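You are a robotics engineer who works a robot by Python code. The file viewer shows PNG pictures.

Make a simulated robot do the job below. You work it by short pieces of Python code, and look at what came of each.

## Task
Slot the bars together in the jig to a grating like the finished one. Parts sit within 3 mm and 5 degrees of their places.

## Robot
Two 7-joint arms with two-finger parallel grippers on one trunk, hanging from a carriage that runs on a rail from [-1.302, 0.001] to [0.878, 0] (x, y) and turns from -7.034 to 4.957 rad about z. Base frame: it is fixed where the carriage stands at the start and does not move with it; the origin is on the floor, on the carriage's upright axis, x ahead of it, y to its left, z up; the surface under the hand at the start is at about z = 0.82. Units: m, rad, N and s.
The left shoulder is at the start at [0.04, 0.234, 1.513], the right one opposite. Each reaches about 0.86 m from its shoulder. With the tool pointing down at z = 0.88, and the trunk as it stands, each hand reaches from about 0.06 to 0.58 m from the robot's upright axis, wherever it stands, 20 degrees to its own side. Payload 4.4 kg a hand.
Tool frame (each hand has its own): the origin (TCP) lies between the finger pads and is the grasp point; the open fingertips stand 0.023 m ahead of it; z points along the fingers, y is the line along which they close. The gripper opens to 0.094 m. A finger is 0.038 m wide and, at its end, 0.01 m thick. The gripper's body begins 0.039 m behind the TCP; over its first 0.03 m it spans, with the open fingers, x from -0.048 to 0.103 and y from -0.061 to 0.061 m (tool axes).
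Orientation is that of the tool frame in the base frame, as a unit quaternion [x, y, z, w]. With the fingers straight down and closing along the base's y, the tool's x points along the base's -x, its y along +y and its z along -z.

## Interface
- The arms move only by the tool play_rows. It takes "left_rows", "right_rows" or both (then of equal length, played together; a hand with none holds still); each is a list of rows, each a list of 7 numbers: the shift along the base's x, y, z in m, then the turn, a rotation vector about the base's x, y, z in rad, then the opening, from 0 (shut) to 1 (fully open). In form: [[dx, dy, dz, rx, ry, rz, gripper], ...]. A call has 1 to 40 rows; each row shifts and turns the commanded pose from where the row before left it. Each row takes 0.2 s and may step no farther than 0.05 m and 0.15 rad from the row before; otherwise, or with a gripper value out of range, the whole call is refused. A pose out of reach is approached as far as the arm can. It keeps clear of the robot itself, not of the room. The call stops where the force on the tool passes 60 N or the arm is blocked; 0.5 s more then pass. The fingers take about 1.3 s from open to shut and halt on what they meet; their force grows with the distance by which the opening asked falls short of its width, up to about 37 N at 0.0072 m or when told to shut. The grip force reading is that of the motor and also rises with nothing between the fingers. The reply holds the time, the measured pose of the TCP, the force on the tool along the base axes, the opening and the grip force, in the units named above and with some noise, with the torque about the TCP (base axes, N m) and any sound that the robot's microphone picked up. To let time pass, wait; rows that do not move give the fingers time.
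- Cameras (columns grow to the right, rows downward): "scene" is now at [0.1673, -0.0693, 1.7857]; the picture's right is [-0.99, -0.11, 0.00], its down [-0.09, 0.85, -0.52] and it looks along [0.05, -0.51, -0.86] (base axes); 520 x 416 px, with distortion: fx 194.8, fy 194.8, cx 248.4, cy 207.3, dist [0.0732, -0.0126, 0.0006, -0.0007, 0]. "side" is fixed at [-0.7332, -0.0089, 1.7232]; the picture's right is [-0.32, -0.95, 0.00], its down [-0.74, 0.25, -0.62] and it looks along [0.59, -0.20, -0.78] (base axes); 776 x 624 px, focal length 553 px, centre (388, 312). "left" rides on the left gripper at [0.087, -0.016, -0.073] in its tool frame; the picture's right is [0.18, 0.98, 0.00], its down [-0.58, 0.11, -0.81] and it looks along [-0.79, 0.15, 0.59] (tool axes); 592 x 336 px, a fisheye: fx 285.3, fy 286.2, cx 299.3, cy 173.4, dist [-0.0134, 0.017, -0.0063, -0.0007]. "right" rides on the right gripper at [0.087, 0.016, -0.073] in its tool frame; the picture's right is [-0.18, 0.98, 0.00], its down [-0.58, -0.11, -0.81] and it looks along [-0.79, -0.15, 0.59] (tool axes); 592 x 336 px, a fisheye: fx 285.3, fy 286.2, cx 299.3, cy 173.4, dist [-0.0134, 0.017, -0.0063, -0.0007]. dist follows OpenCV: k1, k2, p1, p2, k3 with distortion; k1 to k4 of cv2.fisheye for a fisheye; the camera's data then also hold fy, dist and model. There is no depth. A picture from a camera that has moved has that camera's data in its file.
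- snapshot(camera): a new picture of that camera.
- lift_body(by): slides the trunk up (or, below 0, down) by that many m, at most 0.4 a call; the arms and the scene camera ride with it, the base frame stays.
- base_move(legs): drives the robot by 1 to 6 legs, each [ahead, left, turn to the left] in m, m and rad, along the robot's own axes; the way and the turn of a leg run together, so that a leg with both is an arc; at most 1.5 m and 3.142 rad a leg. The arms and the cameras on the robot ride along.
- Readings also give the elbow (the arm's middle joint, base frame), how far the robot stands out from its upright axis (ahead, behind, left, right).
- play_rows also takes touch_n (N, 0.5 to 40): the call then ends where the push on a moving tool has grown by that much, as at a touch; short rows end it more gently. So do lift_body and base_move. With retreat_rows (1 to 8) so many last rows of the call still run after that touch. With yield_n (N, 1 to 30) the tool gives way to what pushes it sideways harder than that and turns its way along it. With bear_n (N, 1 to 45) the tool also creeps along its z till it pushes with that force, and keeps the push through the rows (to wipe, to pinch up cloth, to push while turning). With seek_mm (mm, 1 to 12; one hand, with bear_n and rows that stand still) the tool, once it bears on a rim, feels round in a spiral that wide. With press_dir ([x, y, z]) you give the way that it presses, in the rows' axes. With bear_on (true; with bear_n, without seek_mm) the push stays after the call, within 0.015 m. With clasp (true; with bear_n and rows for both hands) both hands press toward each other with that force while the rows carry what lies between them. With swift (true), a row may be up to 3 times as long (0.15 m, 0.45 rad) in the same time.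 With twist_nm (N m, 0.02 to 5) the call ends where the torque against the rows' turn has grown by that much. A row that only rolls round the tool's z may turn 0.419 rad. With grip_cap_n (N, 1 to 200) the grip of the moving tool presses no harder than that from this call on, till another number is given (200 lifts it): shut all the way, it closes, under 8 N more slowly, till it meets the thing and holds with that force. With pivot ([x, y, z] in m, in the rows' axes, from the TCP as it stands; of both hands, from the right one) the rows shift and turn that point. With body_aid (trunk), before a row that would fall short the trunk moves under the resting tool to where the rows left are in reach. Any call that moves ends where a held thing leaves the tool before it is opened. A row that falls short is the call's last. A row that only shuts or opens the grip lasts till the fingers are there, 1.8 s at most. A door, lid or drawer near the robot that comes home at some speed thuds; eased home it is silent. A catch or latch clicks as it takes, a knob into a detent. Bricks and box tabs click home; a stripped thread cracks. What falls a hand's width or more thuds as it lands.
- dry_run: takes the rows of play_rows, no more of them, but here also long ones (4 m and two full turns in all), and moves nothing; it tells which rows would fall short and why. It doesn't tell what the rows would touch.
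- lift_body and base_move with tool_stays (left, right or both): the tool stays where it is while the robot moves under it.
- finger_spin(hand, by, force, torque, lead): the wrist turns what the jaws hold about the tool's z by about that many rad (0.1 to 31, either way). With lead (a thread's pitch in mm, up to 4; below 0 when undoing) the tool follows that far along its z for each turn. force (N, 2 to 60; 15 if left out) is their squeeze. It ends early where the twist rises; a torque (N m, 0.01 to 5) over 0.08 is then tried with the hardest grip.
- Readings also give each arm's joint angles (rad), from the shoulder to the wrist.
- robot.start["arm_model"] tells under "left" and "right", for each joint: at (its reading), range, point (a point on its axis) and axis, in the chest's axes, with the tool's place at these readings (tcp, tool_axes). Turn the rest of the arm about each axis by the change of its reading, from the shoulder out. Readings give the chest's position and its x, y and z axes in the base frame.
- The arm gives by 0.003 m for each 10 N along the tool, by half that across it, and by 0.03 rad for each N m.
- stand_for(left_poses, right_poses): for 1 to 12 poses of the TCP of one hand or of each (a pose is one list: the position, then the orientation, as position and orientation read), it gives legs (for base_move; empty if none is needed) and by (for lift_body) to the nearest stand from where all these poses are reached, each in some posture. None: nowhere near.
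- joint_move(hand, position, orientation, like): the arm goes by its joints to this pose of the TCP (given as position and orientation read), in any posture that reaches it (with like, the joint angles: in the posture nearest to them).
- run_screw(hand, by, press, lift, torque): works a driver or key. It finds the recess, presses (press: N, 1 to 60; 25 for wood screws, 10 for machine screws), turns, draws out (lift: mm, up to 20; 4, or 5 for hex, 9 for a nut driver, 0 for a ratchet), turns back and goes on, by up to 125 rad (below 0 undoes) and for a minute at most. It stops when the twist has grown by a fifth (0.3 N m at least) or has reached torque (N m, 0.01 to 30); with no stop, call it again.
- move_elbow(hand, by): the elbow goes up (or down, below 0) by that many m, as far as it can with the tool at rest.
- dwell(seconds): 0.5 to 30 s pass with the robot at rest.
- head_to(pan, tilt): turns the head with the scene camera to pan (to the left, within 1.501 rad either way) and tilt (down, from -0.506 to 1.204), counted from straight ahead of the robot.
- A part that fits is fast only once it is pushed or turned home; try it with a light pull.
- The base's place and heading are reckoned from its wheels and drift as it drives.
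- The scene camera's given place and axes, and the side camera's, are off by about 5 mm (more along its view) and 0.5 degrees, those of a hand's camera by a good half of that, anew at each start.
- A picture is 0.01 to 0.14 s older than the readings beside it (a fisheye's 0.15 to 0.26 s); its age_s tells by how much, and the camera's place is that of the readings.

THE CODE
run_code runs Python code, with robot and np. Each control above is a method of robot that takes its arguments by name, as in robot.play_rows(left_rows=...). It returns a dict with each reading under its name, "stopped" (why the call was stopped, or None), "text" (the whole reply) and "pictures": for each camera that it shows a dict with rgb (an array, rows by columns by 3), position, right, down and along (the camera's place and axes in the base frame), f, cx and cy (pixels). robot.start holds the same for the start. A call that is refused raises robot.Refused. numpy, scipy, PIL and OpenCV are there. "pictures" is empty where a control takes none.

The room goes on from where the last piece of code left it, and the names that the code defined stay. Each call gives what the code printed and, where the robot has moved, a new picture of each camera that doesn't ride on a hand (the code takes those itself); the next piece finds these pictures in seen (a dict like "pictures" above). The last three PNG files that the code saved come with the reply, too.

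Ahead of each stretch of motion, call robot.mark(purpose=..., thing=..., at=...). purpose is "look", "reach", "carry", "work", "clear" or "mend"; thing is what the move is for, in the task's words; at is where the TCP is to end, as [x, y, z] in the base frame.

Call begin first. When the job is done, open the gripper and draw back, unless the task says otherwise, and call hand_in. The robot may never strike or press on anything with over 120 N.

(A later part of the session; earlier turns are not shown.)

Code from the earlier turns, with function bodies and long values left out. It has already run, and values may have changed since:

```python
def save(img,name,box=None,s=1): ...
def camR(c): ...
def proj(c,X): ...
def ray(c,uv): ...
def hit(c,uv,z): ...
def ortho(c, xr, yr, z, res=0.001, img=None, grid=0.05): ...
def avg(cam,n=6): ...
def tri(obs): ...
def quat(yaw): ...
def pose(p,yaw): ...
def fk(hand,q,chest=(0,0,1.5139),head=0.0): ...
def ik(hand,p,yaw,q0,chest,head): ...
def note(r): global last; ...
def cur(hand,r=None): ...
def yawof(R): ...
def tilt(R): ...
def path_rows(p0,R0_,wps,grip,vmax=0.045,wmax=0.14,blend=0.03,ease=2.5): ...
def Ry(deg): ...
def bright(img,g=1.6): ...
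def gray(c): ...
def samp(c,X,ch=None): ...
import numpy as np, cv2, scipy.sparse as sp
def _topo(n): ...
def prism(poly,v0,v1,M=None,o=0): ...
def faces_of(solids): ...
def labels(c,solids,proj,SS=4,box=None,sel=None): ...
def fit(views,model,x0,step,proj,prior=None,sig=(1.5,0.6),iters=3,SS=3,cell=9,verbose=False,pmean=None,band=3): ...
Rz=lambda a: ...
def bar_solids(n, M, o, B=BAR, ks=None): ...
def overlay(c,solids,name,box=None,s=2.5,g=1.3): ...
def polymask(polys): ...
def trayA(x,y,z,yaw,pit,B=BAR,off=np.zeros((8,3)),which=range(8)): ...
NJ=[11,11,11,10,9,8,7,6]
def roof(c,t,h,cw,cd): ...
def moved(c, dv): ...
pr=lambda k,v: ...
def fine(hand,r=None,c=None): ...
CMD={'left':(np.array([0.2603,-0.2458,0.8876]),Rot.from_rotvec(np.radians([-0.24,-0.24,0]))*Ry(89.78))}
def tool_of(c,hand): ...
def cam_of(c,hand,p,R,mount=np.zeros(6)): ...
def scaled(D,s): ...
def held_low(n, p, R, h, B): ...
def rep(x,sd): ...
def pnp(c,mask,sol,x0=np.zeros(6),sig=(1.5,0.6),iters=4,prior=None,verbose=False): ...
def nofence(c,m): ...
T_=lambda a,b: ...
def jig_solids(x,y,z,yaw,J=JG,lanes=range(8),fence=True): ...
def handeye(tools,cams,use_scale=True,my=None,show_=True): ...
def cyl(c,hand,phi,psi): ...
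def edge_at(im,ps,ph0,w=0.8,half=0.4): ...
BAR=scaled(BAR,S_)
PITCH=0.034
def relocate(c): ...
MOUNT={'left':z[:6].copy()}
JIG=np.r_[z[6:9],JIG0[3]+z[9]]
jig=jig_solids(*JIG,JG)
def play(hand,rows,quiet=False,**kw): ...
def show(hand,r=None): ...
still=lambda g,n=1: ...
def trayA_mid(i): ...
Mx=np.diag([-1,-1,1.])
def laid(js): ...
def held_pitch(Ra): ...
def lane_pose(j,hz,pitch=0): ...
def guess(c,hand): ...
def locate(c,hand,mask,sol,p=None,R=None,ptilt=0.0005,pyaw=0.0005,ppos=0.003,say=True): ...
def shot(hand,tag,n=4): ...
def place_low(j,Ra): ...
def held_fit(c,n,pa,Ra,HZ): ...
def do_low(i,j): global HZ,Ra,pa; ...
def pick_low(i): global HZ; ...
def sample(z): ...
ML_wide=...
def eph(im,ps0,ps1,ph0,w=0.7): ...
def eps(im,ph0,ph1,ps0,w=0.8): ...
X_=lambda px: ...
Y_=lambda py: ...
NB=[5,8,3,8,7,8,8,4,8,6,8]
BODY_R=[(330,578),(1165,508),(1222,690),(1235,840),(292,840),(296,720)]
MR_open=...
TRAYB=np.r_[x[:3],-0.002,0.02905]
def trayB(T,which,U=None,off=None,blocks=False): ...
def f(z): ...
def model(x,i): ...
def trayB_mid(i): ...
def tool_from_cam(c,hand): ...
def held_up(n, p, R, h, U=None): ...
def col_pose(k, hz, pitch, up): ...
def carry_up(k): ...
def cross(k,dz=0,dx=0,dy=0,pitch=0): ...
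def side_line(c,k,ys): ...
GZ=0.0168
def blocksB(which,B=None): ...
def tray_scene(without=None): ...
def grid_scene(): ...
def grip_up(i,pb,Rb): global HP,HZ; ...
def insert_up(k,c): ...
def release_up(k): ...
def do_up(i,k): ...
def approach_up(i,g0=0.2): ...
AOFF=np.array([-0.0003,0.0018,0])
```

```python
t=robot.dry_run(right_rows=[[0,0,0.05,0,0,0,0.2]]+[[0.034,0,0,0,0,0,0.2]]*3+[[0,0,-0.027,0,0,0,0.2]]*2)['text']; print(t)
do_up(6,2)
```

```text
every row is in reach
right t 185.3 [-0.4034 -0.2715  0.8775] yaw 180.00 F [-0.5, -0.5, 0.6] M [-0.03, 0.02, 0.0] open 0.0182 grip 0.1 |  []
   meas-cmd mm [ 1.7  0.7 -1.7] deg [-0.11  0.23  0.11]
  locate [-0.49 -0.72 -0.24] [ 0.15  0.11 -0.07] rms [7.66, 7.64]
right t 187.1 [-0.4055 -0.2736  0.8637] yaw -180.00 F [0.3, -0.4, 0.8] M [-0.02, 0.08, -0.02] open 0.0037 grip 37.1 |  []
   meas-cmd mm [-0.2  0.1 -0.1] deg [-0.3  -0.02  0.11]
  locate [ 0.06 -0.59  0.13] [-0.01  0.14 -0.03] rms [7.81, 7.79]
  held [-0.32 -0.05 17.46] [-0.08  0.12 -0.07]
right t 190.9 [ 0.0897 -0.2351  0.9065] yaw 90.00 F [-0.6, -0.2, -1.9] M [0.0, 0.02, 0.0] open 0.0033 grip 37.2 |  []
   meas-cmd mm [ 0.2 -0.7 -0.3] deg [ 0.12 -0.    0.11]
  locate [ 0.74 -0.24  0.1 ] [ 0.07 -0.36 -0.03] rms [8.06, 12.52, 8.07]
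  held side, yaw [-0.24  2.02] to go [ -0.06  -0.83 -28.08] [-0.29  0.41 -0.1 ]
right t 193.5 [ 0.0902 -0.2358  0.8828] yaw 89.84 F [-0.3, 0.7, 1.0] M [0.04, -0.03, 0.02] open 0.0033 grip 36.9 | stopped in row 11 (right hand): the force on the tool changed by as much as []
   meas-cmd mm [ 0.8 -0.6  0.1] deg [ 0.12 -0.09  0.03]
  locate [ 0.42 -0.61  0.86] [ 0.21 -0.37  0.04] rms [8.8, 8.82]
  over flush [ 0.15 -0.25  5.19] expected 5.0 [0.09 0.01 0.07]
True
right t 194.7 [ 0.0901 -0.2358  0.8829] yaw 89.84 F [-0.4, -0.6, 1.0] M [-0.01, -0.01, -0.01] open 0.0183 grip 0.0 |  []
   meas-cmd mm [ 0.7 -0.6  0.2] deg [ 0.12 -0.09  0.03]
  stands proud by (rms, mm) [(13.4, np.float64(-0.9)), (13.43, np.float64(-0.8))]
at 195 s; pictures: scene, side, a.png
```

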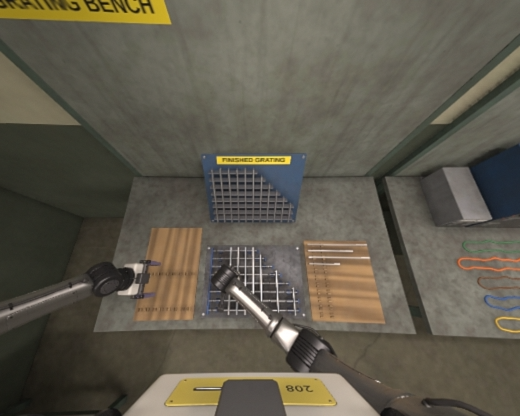

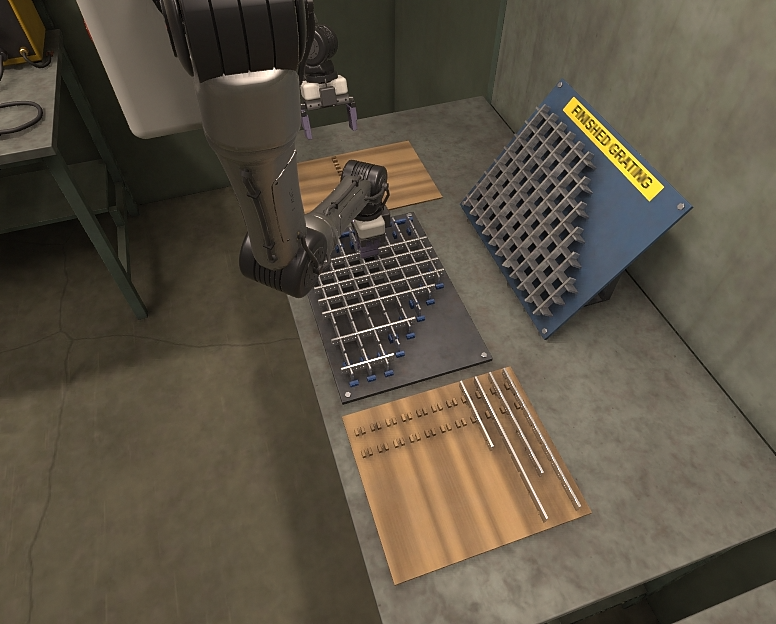

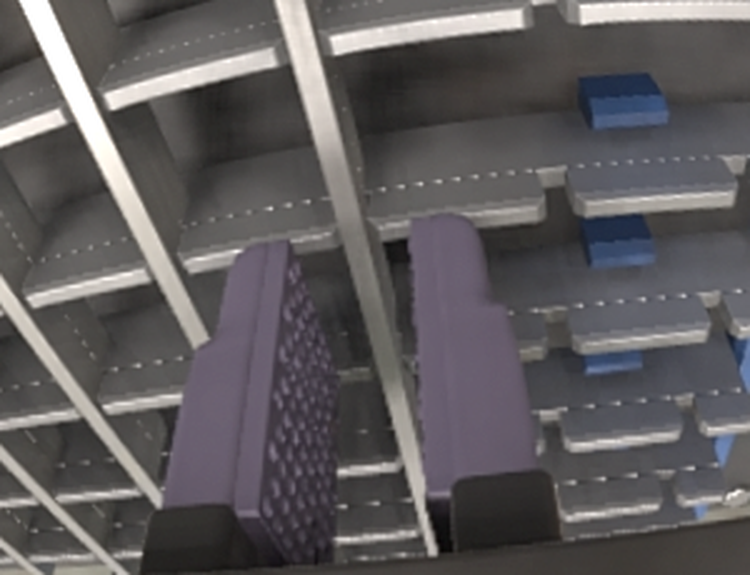

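```python
ROFF=np.array([-0.0008,0.0008,0.0]); AOFF=np.array([-0.0005,0.001,0])
do_up(7,9)
```

```text
right t 198.2 [-0.3372 -0.3033  0.88  ] yaw 179.89 F [0.7, 0.0, 0.8] M [0.0, -0.02, -0.02] open 0.0183 grip 0.0 |  []
   meas-cmd mm [-0.  -1.1  0.8] deg [ 0. -0.  0.]
  locate [ 0.41 -0.19  0.5 ] [ 0.27  0.14 -0.11] rms [7.88, 7.88]
right t 199.8 [-0.337 -0.303  0.864] yaw 179.89 F [-0.4, -0.7, 0.5] M [0.04, 0.0, 0.05] open 0.0029 grip 36.9 |  []
   meas-cmd mm [ 0.1 -0.5  1.9] deg [ 0.04  0.06 -0.06]
  locate [-0.11 -0.38  0.46] [ 0.11  0.21 -0.03] rms [8.12, 8.13]
  held [-0.52 -0.38 17.47] [ 0.02 -0.15 -0.1 ]
right t 203.4 [-0.1484 -0.1667  0.9069] yaw 89.84 F [-0.4, 0.7, -0.5] M [0.03, 0.02, -0.01] open 0.0032 grip 37.5 |  []
   meas-cmd mm [ 0.  -0.5  0. ] deg [ 0.17 -0.16 -0.06]
  locate [-0.01 -0.62  0.58] [-0.08 -0.09 -0.25] rms [8.52, 8.48]
  held side, yaw [-0.38  5.32] to go [  0.68   0.13 -29.17] [0.06 0.23 0.19]
right t 206.1 [-0.148  -0.1673  0.8828] yaw 90.00 F [0.5, -0.3, 1.1] M [-0.07, -0.03, 0.04] open 0.0032 grip 37.2 | stopped in row 11 (right hand): the force on the tool changed by as much as []
   meas-cmd mm [-0.3 -1.2  0. ] deg [-0.04  0.14 -0.05]
  locate [ 0.35 -0.76  0.62] [-0.2  -0.15 -0.08] rms [9.34, 9.32]
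  over flush [ 0.5  -0.49  4.69] expected 5.0 [-0.09  0.18 -0.04]
True
right t 207.2 [-0.1481 -0.1673  0.8829] yaw 90.00 F [0.2, 0.6, -0.2] M [-0.01, -0.01, 0.0] open 0.0189 grip 0.1 |  []
   meas-cmd mm [-0.4 -1.2  0.1] deg [-0.04  0.14 -0.05]
  stands proud by (rms, mm) [(12.49, np.float64(-0.3)), (12.47, np.float64(-0.2))]
at 207 s; pictures: scene, side, a.png
```

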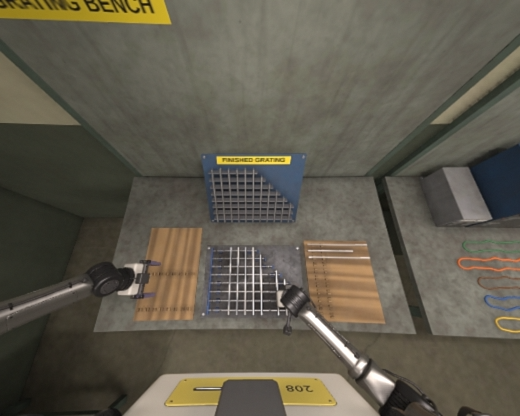

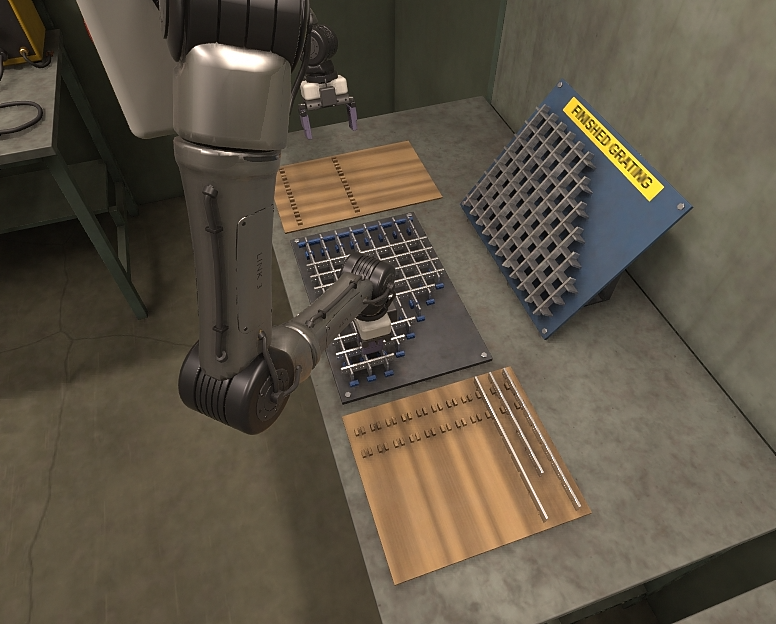

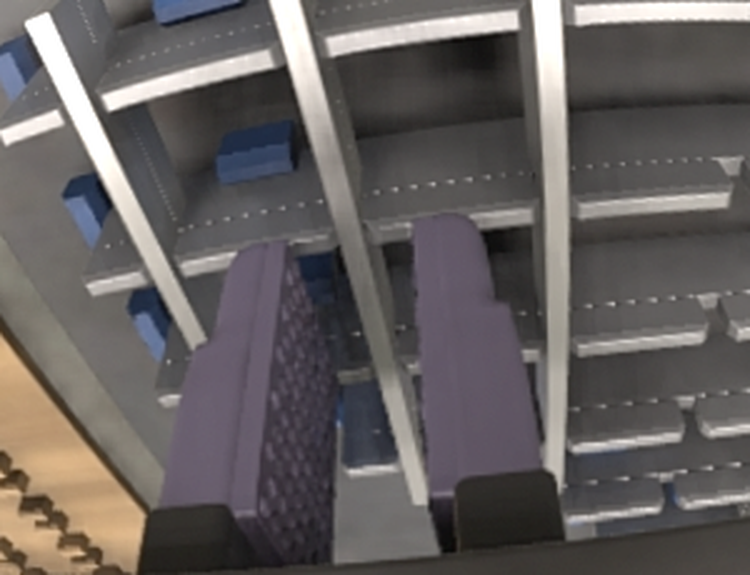

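```python
GZ=0.0164
do_up(8,1)
```

```text
right t 210.7 [-0.4059 -0.3311  0.8794] yaw 179.77 F [0.3, 0.2, -0.6] M [0.01, 0.03, 0.05] open 0.0189 grip 0.0 |  []
   meas-cmd mm [-0.6 -0.   0.6] deg [ 0.11  0.11 -0.11]
  locate [ 0.02 -1.61  1.  ] [ 0.22  0.11 -0.08] rms [6.95, 6.86]
right t 212.5 [-0.4045 -0.332   0.861 ] yaw -179.77 F [0.9, 0.1, -0.3] M [-0.02, -0.1, 0.01] open 0.0031 grip 36.5 |  []
   meas-cmd mm [ 0.1 -2.1 -0.2] deg [-0.11  0.27  0.2 ]
  locate [-0.17 -0.76  0.68] [ 0.14  0.3  -0.16] rms [7.13, 7.13]
  held [ 0.17 -0.28 16.12] [-0.14 -0.3   0.2 ]
right t 216.7 [ 0.1259 -0.235   0.9062] yaw 90.00 F [-0.5, -0.4, -1.9] M [0.0, 0.01, -0.01] open 0.0031 grip 37.4 |  []
   meas-cmd mm [2.4 0.5 0.7] deg [-0.06 -0.08  0.11]
  locate [ 0.22 -1.    1.15] [ 0.16 -0.22  0.08] rms [8.35, 8.37]
  held side, yaw [-0.36  4.22] to go [ -0.69   0.16 -29.85] [-0.01  0.45 -0.09]
right t 219.3 [ 0.1238 -0.2359  0.8828] yaw 89.84 F [0.0, 0.9, 0.0] M [-0.01, -0.02, -0.01] open 0.0031 grip 36.9 | stopped in row 11 (right hand): the force on the tool changed by as much as []
   meas-cmd mm [ 1.  -0.6  0. ] deg [-0.05 -0.12  0.02]
  locate [ 1.03 -0.81  0.97] [ 0.16 -0.26 -0.04] rms [8.69, 8.61]
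  over flush [ 0.17 -0.38  6.62] expected 6.4 [ 0.11 -0.04  0.08]
True
right t 220.2 [ 0.1238 -0.236   0.8829] yaw 89.84 F [-0.1, 0.1, 0.6] M [-0.05, 0.0, 0.02] open 0.0183 grip 0.1 |  []
   meas-cmd mm [ 1.  -0.7  0.1] deg [-0.05 -0.28  0.01]
  stands proud by (rms, mm) [(11.24, np.float64(-1.0)), (11.32, np.float64(-0.8))]
at 220 s; pictures: scene, side, a.png
```

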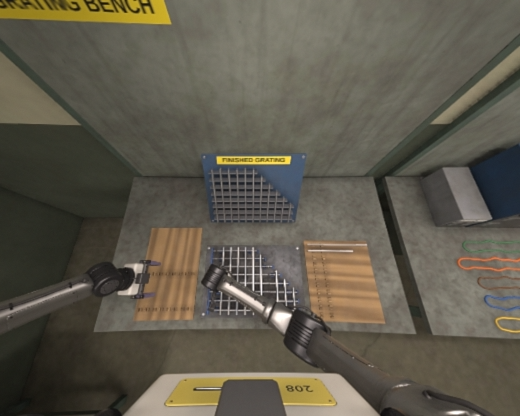

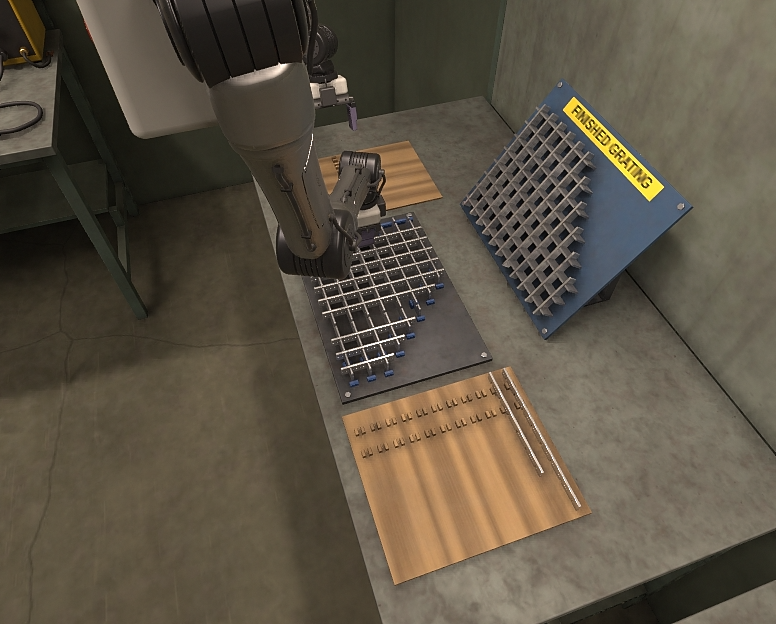

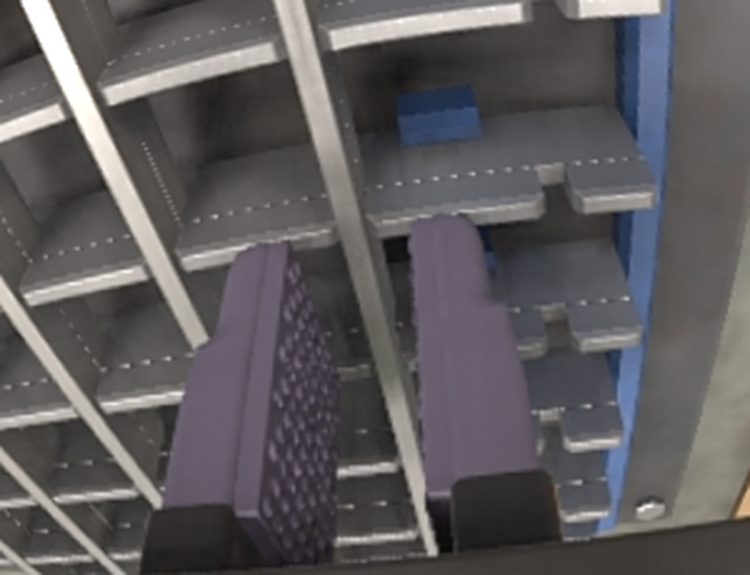

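```python
do_up(9,7)
```

```text
right t 223.7 [-0.3716 -0.3618  0.8792] yaw 179.66 F [-0.3, -2.0, -0.1] M [0.01, 0.0, 0.0] open 0.0183 grip 0.1 |  []
   meas-cmd mm [-0.2 -1.4  0.4] deg [-0.   -0.   -0.23]
  locate [-0.29 -0.94  1.05] [ 0.23  0.1  -0.13] rms [7.48, 7.46]
right t 225.8 [-0.369  -0.3608  0.8614] yaw 179.77 F [-0.3, 0.0, 1.5] M [0.02, 0.19, -0.01] open 0.0032 grip 36.6 |  []
   meas-cmd mm [ 1.8 -0.9  0.1] deg [-0.26  0.01 -0.28]
  locate [-0.14 -1.37  0.62] [ 0.17  0.33 -0.02] rms [7.24, 7.25]
  held [ 0.61  0.34 15.85] [-0.16 -0.26 -0.14]
right t 229.3 [-0.0785 -0.2035  0.9052] yaw 90.00 F [-0.1, -0.4, -1.5] M [0.04, -0.02, 0.02] open 0.0032 grip 36.9 |  []
   meas-cmd mm [ 2. -2. -0.] deg [-0.1   0.32  0.11]
  locate [ 0.81 -0.45  0.47] [-0.06 -0.06 -0.23] rms [8.87, 8.82]
  held side, yaw [-0.37  4.83] to go [ -1.41   0.7  -28.66] [ 0.21 -0.2   0.08]
right t 231.9 [-0.0796 -0.2019  0.8835] yaw 89.84 F [0.4, -0.9, 0.8] M [-0.03, 0.02, 0.0] open 0.0032 grip 37.3 | stopped in row 10 (right hand): the force on the tool changed by as much as []
   meas-cmd mm [ 2.3 -1.1 -0. ] deg [-0.43 -0.01 -0.12]
  locate [ 0.39 -0.68 -0.28] [-0.09 -0.25 -0.07] rms [9.53, 12.64, 9.51]
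  over flush [-0.26  0.04  6.42] expected 6.7 [-0.33 -0.26 -0.08]
True
right t 233.3 [-0.0801 -0.2013  0.8831] yaw 89.84 F [0.0, 0.3, 0.7] M [-0.04, 0.02, 0.02] open 0.0191 grip 0.0 |  []
   meas-cmd mm [ 1.8 -0.5 -0.4] deg [ 0.22  0.16 -0.12]
  stands proud by (rms, mm) [(12.41, np.float64(-0.1)), (12.42, np.float64(-0.1))]
at 233 s; pictures: scene, side, a.png
```

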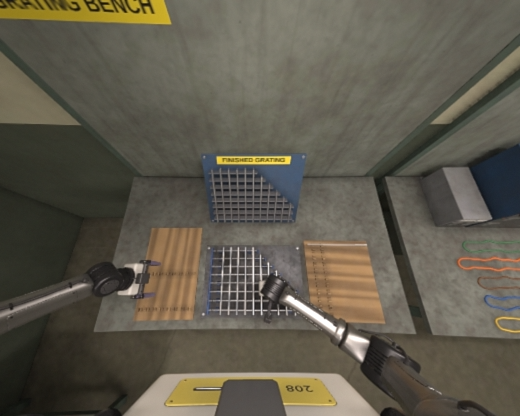

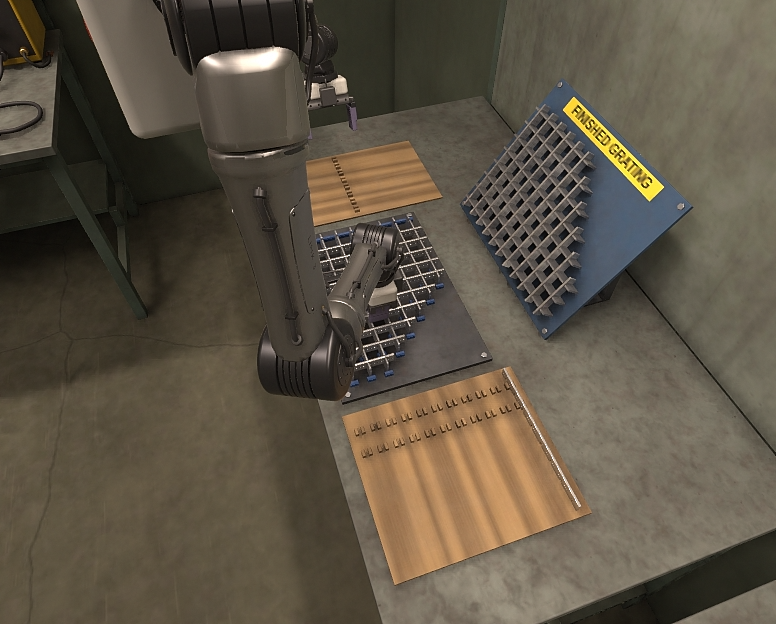

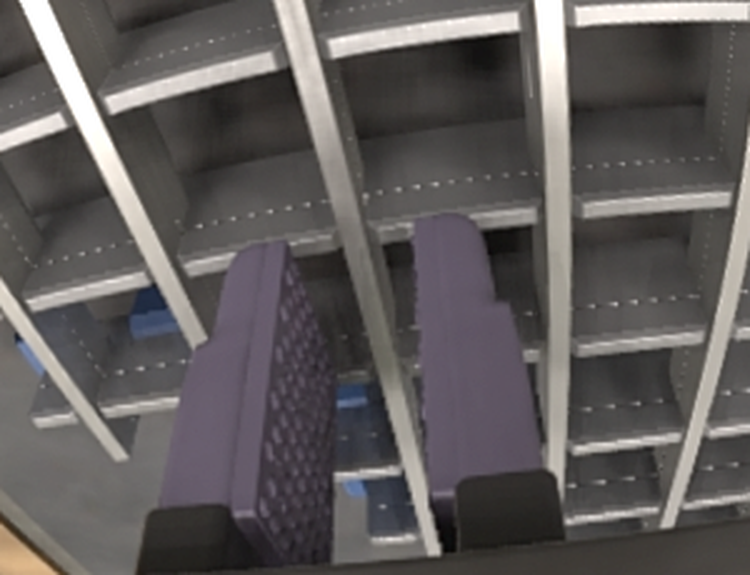

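```python
print(robot.dry_run(right_rows=[[0,0,0.05,0,0,0,0.2],[0.238,-0.034,0,0,0,0,0.2],[0,0,-0.055,0,0,0,0.2]])['text'])
ROFF=np.array([-0.0015,0.0008,0.0]); AOFF=np.array([-0.001,0.0015,0])
c=approach_up(10); pb,Rb=locate(c,'right',MR_open,tray_scene(),ptilt=0.0015,pyaw=0.002)
print((pb-trayB_mid(10))*1000)
overlay(cam_of(c,'right',pb,Rb,MOUNT['right']),tray_scene(),'a.png',(240,0,560,220),4,1.2)
```

```text
every row is in reach
right t 236.9 [-0.4038 -0.3894  0.8781] yaw 179.89 F [0.2, 0.4, 0.3] M [0.02, 0.02, -0.03] open 0.0191 grip 0.0 |  []
   meas-cmd mm [ 1.6 -0.6 -0.7] deg [-0.   -0.23  0.  ]
  locate [ 0.36 -1.44  0.15] [ 0.18  0.18 -0.12] rms [7.47, 7.45]
[ 0.1560252  -0.25338362 32.44465013]
at 237 s; pictures: scene, side, a.png
```

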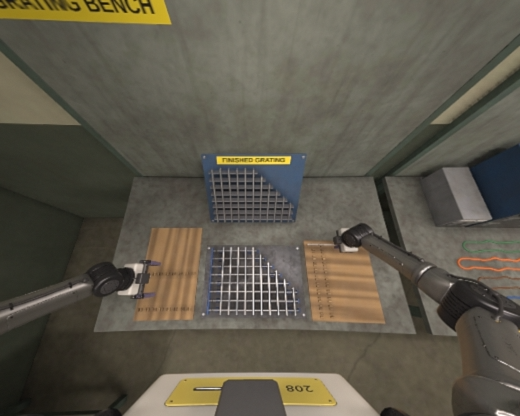

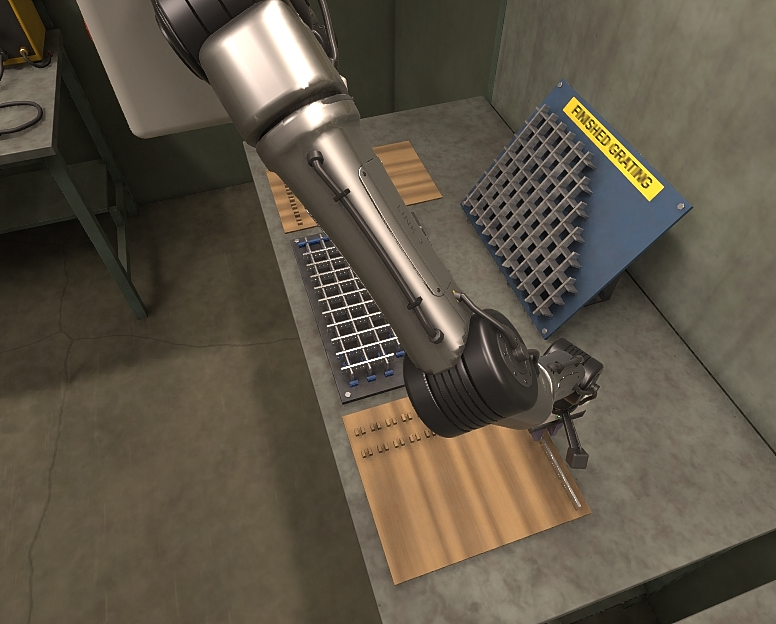

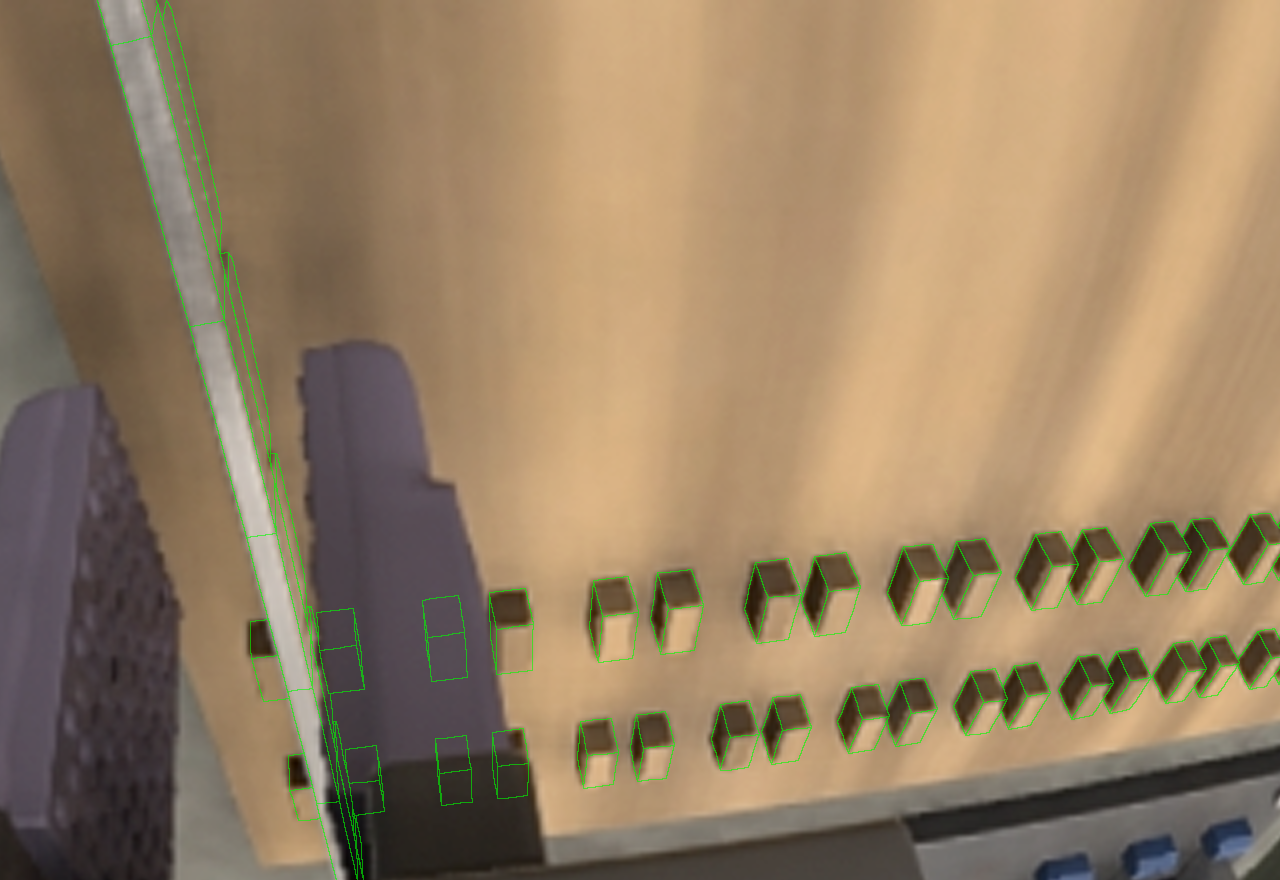

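```python
grip_up(10,pb,Rb); c=carry_up(0); ok=insert_up(0,c); print(ok)
if ok:
    c=release_up(0); save(bright(c['rgb'][:230],1.3),'a.png',(100,0,400,230),3)
```

```text
right t 238.6 [-0.4029 -0.3897  0.8613] yaw 180.00 F [-0.6, 0.4, -0.1] M [0.0, 0.08, 0.02] open 0.0032 grip 36.9 |  []
   meas-cmd mm [ 2.6 -1.2 -1.4] deg [-0.12  0.16  0.15]
  locate [ 0.22 -1.04  0.65] [ 0.26  0.13 -0.07] rms [7.38, 7.42]
  held [-0.1  -0.27 16.46] [-0.12 -0.35 -0.05]
right t 243.4 [ 0.1579 -0.236   0.9054] yaw 90.00 F [0.3, -0.1, -1.4] M [0.03, -0.01, -0.02] open 0.003 grip 36.9 |  []
   meas-cmd mm [ 1.1 -0.7 -0.4] deg [0.05 0.24 0.11]
  locate [1.17 0.21 0.49] [ 0.18 -0.   -0.22] rms [11.14, 13.95, 11.37]
  held side, yaw [-0.21  3.17] to go [ -0.37  -0.93 -28.62] [-0.29 -0.21  0.18]
right t 246.0 [ 0.1569 -0.2358  0.883 ] yaw 89.84 F [-0.2, 1.0, -1.6] M [0.05, -0.02, 0.02] open 0.003 grip 37.1 | stopped in row 10 (right hand): the force on the tool changed by as much as []
   meas-cmd mm [0.5 0.4 0.1] deg [ 0.04  0.33 -0.2 ]
  locate [ 1.21 -0.85  1.39] [ 0.14 -0.28  0.07] rms [8.77, 8.78]
  over flush [ 0.23 -0.73  6.65] expected 6.0 [-0.14 -0.06  0.01]
True
right t 247.2 [ 0.1586 -0.2369  0.8838] yaw 89.76 F [-0.4, 0.0, -0.5] M [0.0, 0.01, -0.03] open 0.0186 grip 0.1 |  []
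   meas-cmd mm [ 2.2 -0.7  0.9] deg [-0.04 -0.24 -0.28]
  stands proud by (rms, mm) [(10.82, np.float64(-0.3)), (10.82, np.float64(-0.3))]
at 247 s; pictures: scene, side, a.png
```

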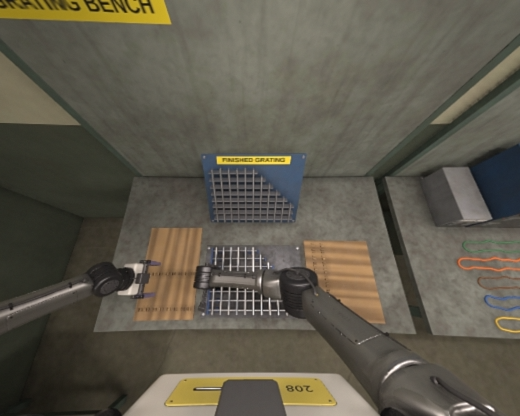

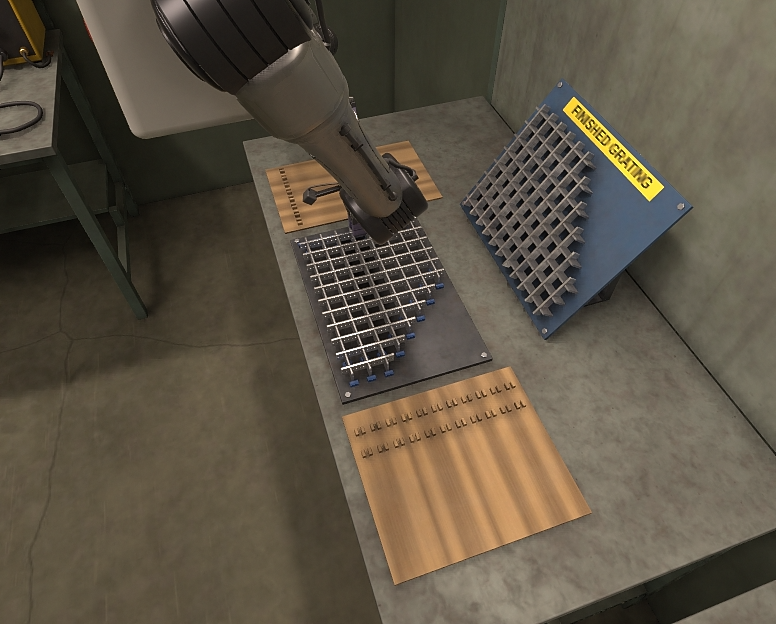

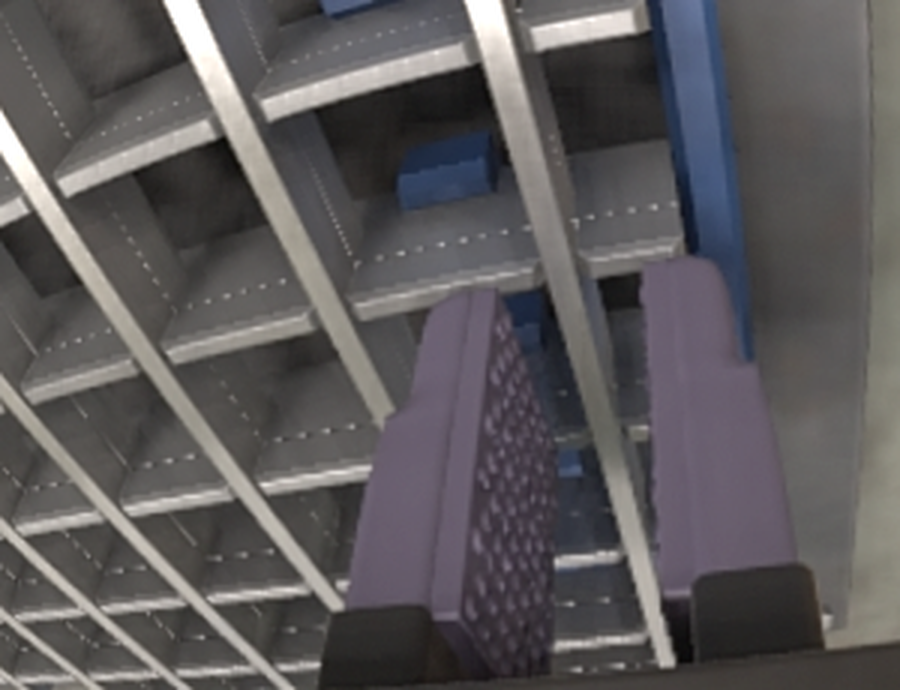

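```python
p,R=CMD['right']; back=np.array([-0.18,-0.09,1.02])
robot.mark(purpose='clear',thing='finished grating in the jig',at=list(back))
rows=path_rows(p,R,[(np.r_[p[:2],0.93],R),(back,R)],[0.2,0.3,0.7,1.0,1.0],blend=0.025)
t=robot.dry_run(right_rows=rows)['text']; print(t); assert t=='every row is in reach'
play('right',rows+still(1.0,2))
RF=shot('right','final',10); LF=avg('left',10); SF=avg('side',8)
save(bright(RF['rgb'][:240],1.2),'a.png',(150,0,592,240),3.4)
save(bright(LF['rgb'],1.3),'b.png',(140,40,410,200),4.5)
```

```text
every row is in reach
right t 250.2 [-0.1791 -0.0911  1.0203] yaw 89.84 F [-0.3, 0.7, -0.3] M [-0.02, -0.01, 0.0] open 0.0938 grip 0.1 |  []
   meas-cmd mm [ 0.9 -1.1  0.3] deg [-0.12  0.17 -0.2 ]
at 250 s; pictures: scene, side, a.png, b.png
```

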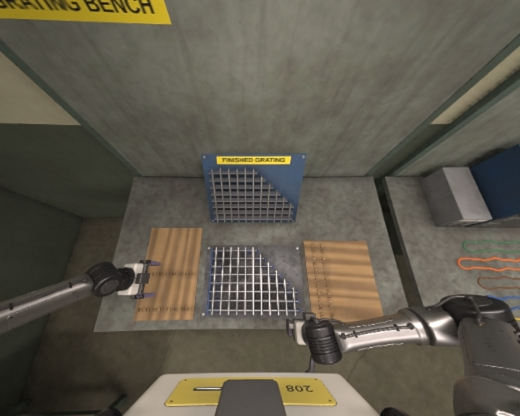

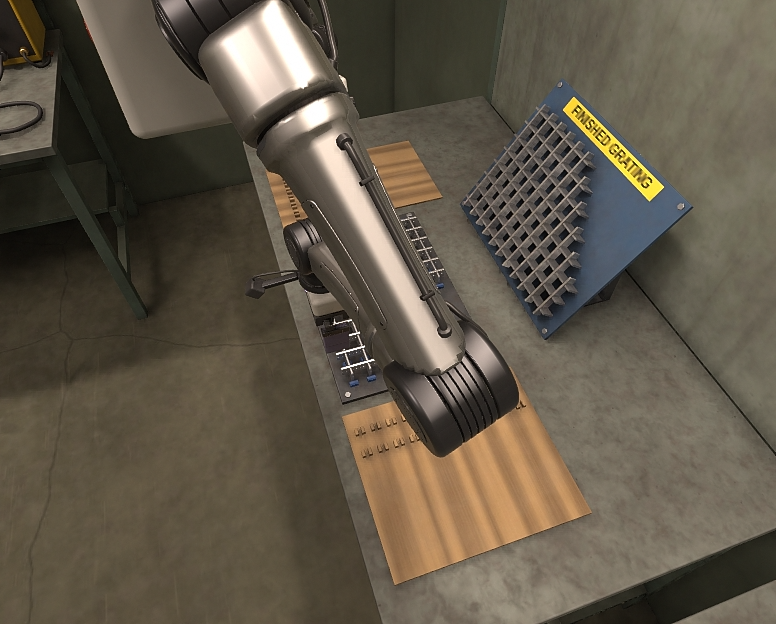

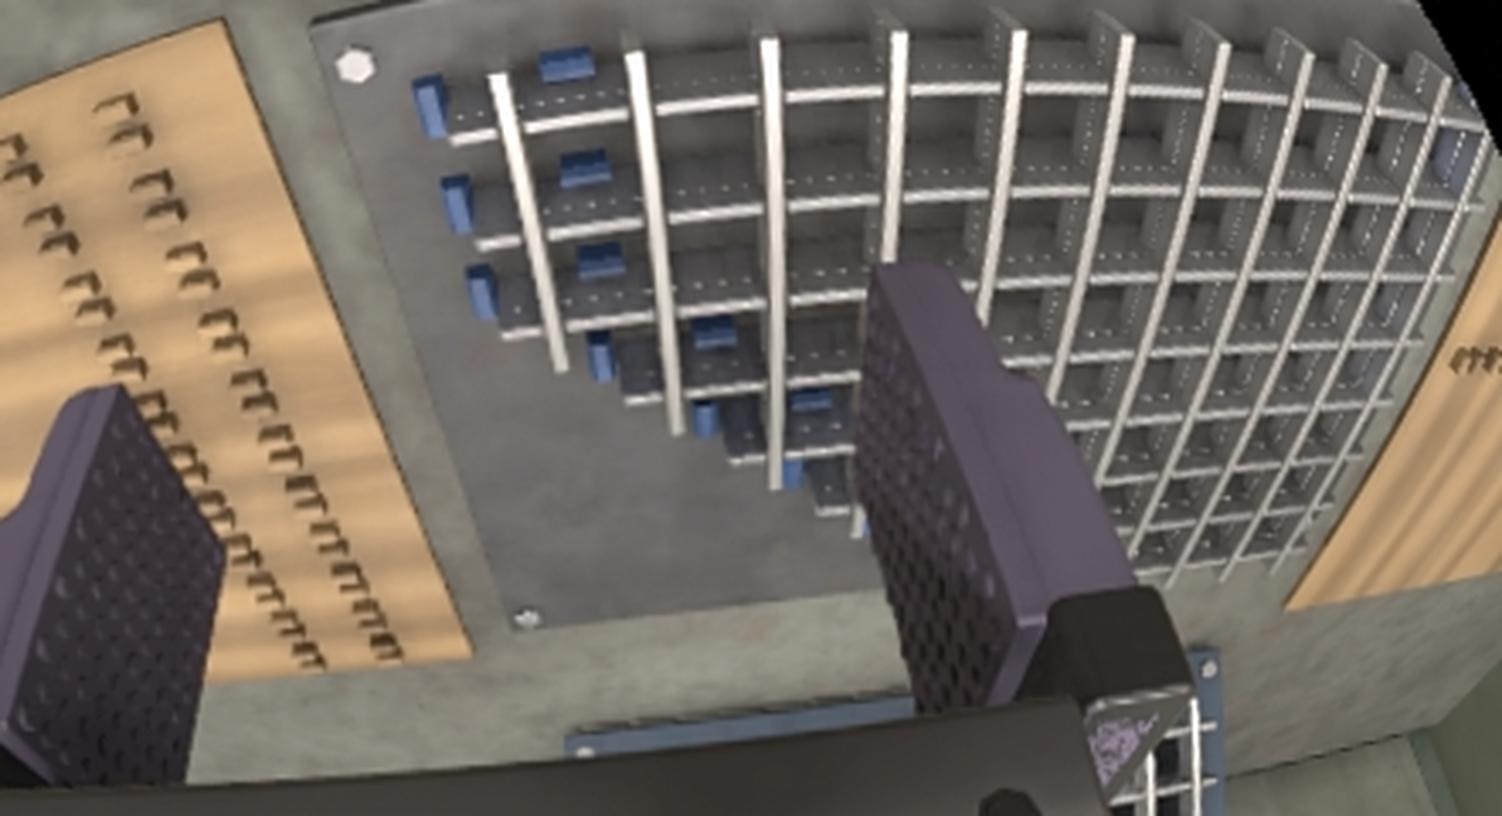

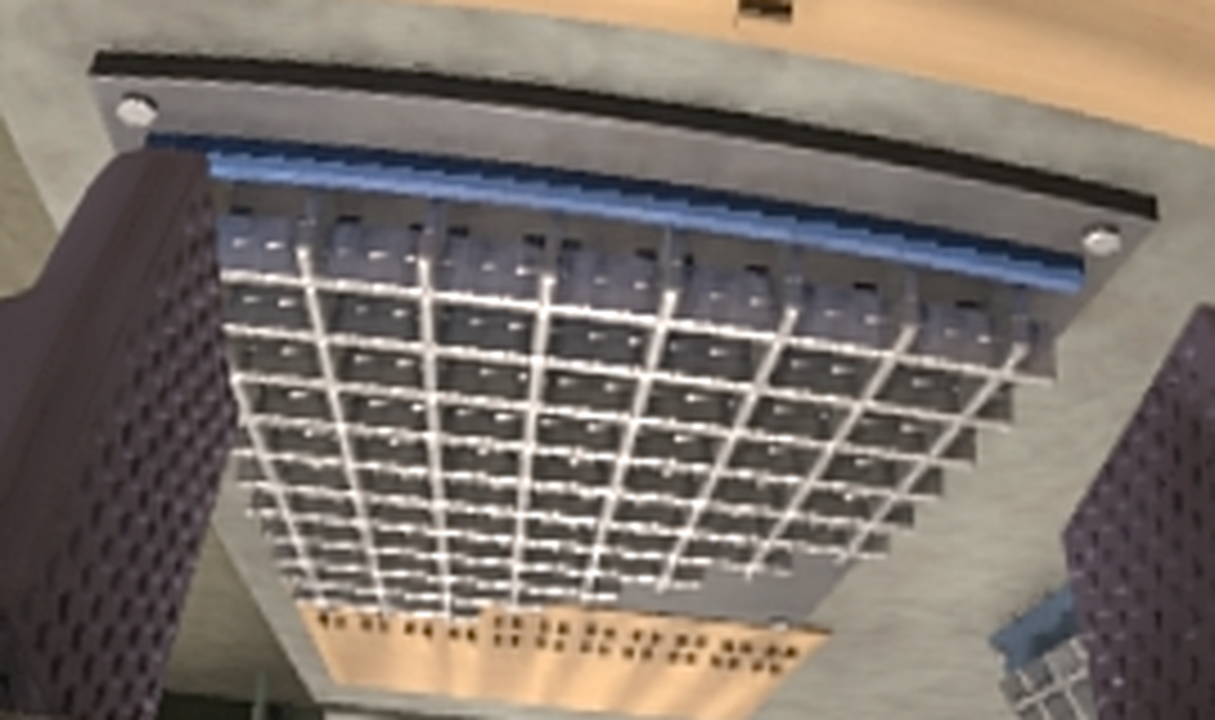

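```python
MR_wide=polymask([BODY_R,[(425,275),(472,275),(548,400),(520,580),(285,610),(295,520),(368,378)],[(1008,185),(1075,190),(1115,270),(1145,275),(1220,430),(1258,505),(1225,590),(1040,530),(998,340)]])
full=grid_scene()
pr_,Rr_=locate(RF,'right',MR_wide,full,ptilt=0.003,pyaw=0.005); pl_,Rl_=locate(LF,'left',ML_wide,full,ptilt=0.003,pyaw=0.005)
cf=[cam_of(RF,'right',pr_,Rr_,MOUNT['right']),cam_of(LF,'left',pl_,Rl_,MOUNT['left'])]
def model(x,i):
    s=list(jig)
    for j in range(8): s+=bar_solids(NJ[j],Rz(JIG[3])@Mx,JIG[:3]+Rz(JIG[3])@np.array([0,-j*PITCH,BAR['H']+x[22+j]]),BAR)
    for k in range(11): s+=cross(k,x[k],0,0,x[11+k])
    return cf[i],s
st=np.r_[[0.0008]*11,[0.008]*11,[0.0008]*8]
x,sd,out,rms=fit([(RF,MR_wide),(LF,ML_wide)],model,np.zeros(30),st,proj,prior=st*8,sig=(1.2,0.6),iters=4)
print('cross bars high, mm',(x[:11]*1000).round(1)); print('cross bars tilt, deg',np.degrees(x[11:22]).round(2)); print('lower bars high, mm',(x[22:]*1000).round(1),rms)
overlay(cf[0],[s for k in range(11) for s in cross(k)[::2]],'a.png',(260,0,592,190),4.2,1.1)
```

```text
locate [ 0.94  0.18 -0.36] [-0.16 -0.25 -0.06] rms [8.01, 8.03]
  locate [ 0.4  -0.48  1.89] [-0.   -0.03  0.03] rms [11.47, 11.47]
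cross bars high, mm [-0.1  0.   0.   0.  -0.  -0.   0.1  0.  -0.3 -0.2  0.4]
cross bars tilt, deg [-0.12 -0.05 -0.05 -0.11  0.07 -0.04  0.03  0.19  0.    0.23  0.43]
lower bars high, mm [-0.   0.2 -0.2 -0.4 -0.  -0.1  0.3  0.1] [7.81, 11.46]
at 250 s; pictures: a.png
```

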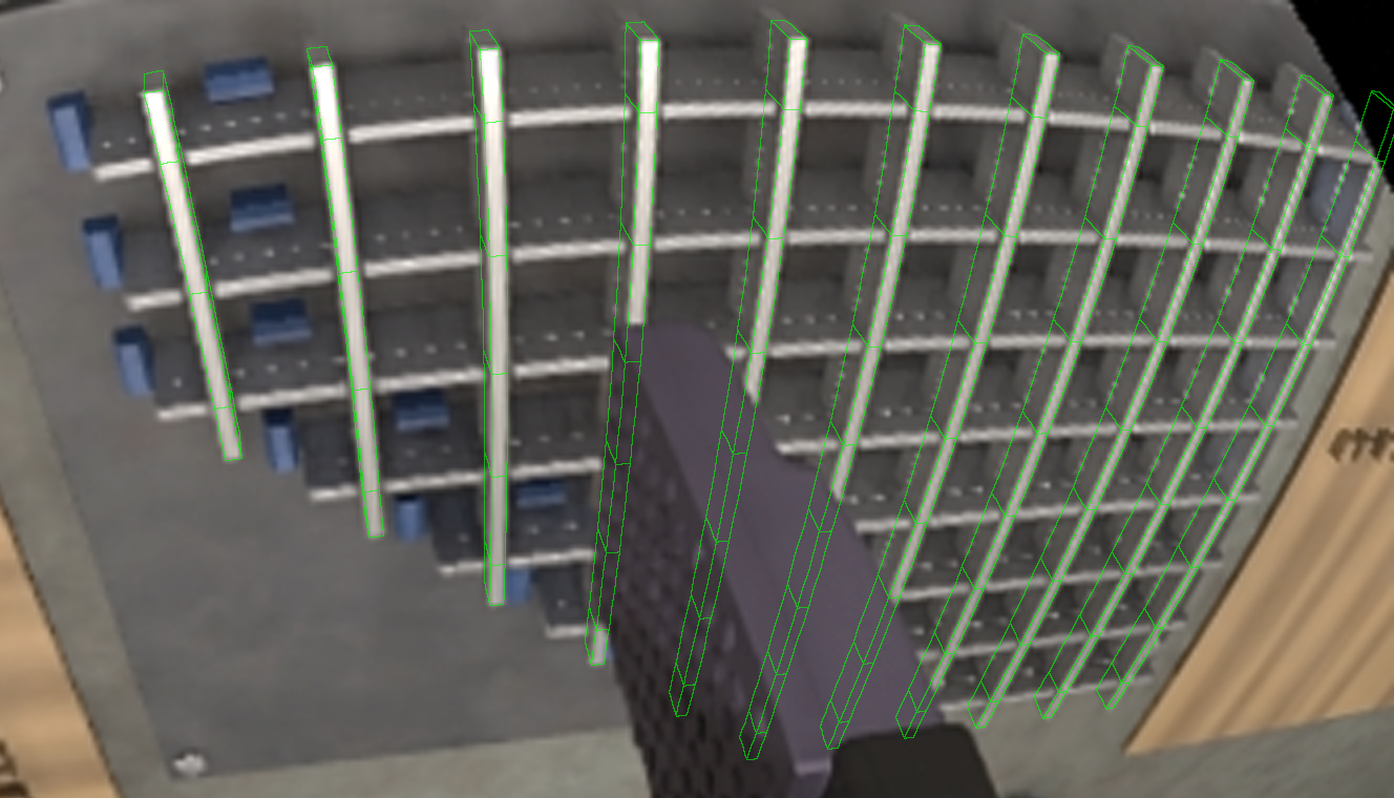

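Request:
hand_in()

```text
Handed in.
```

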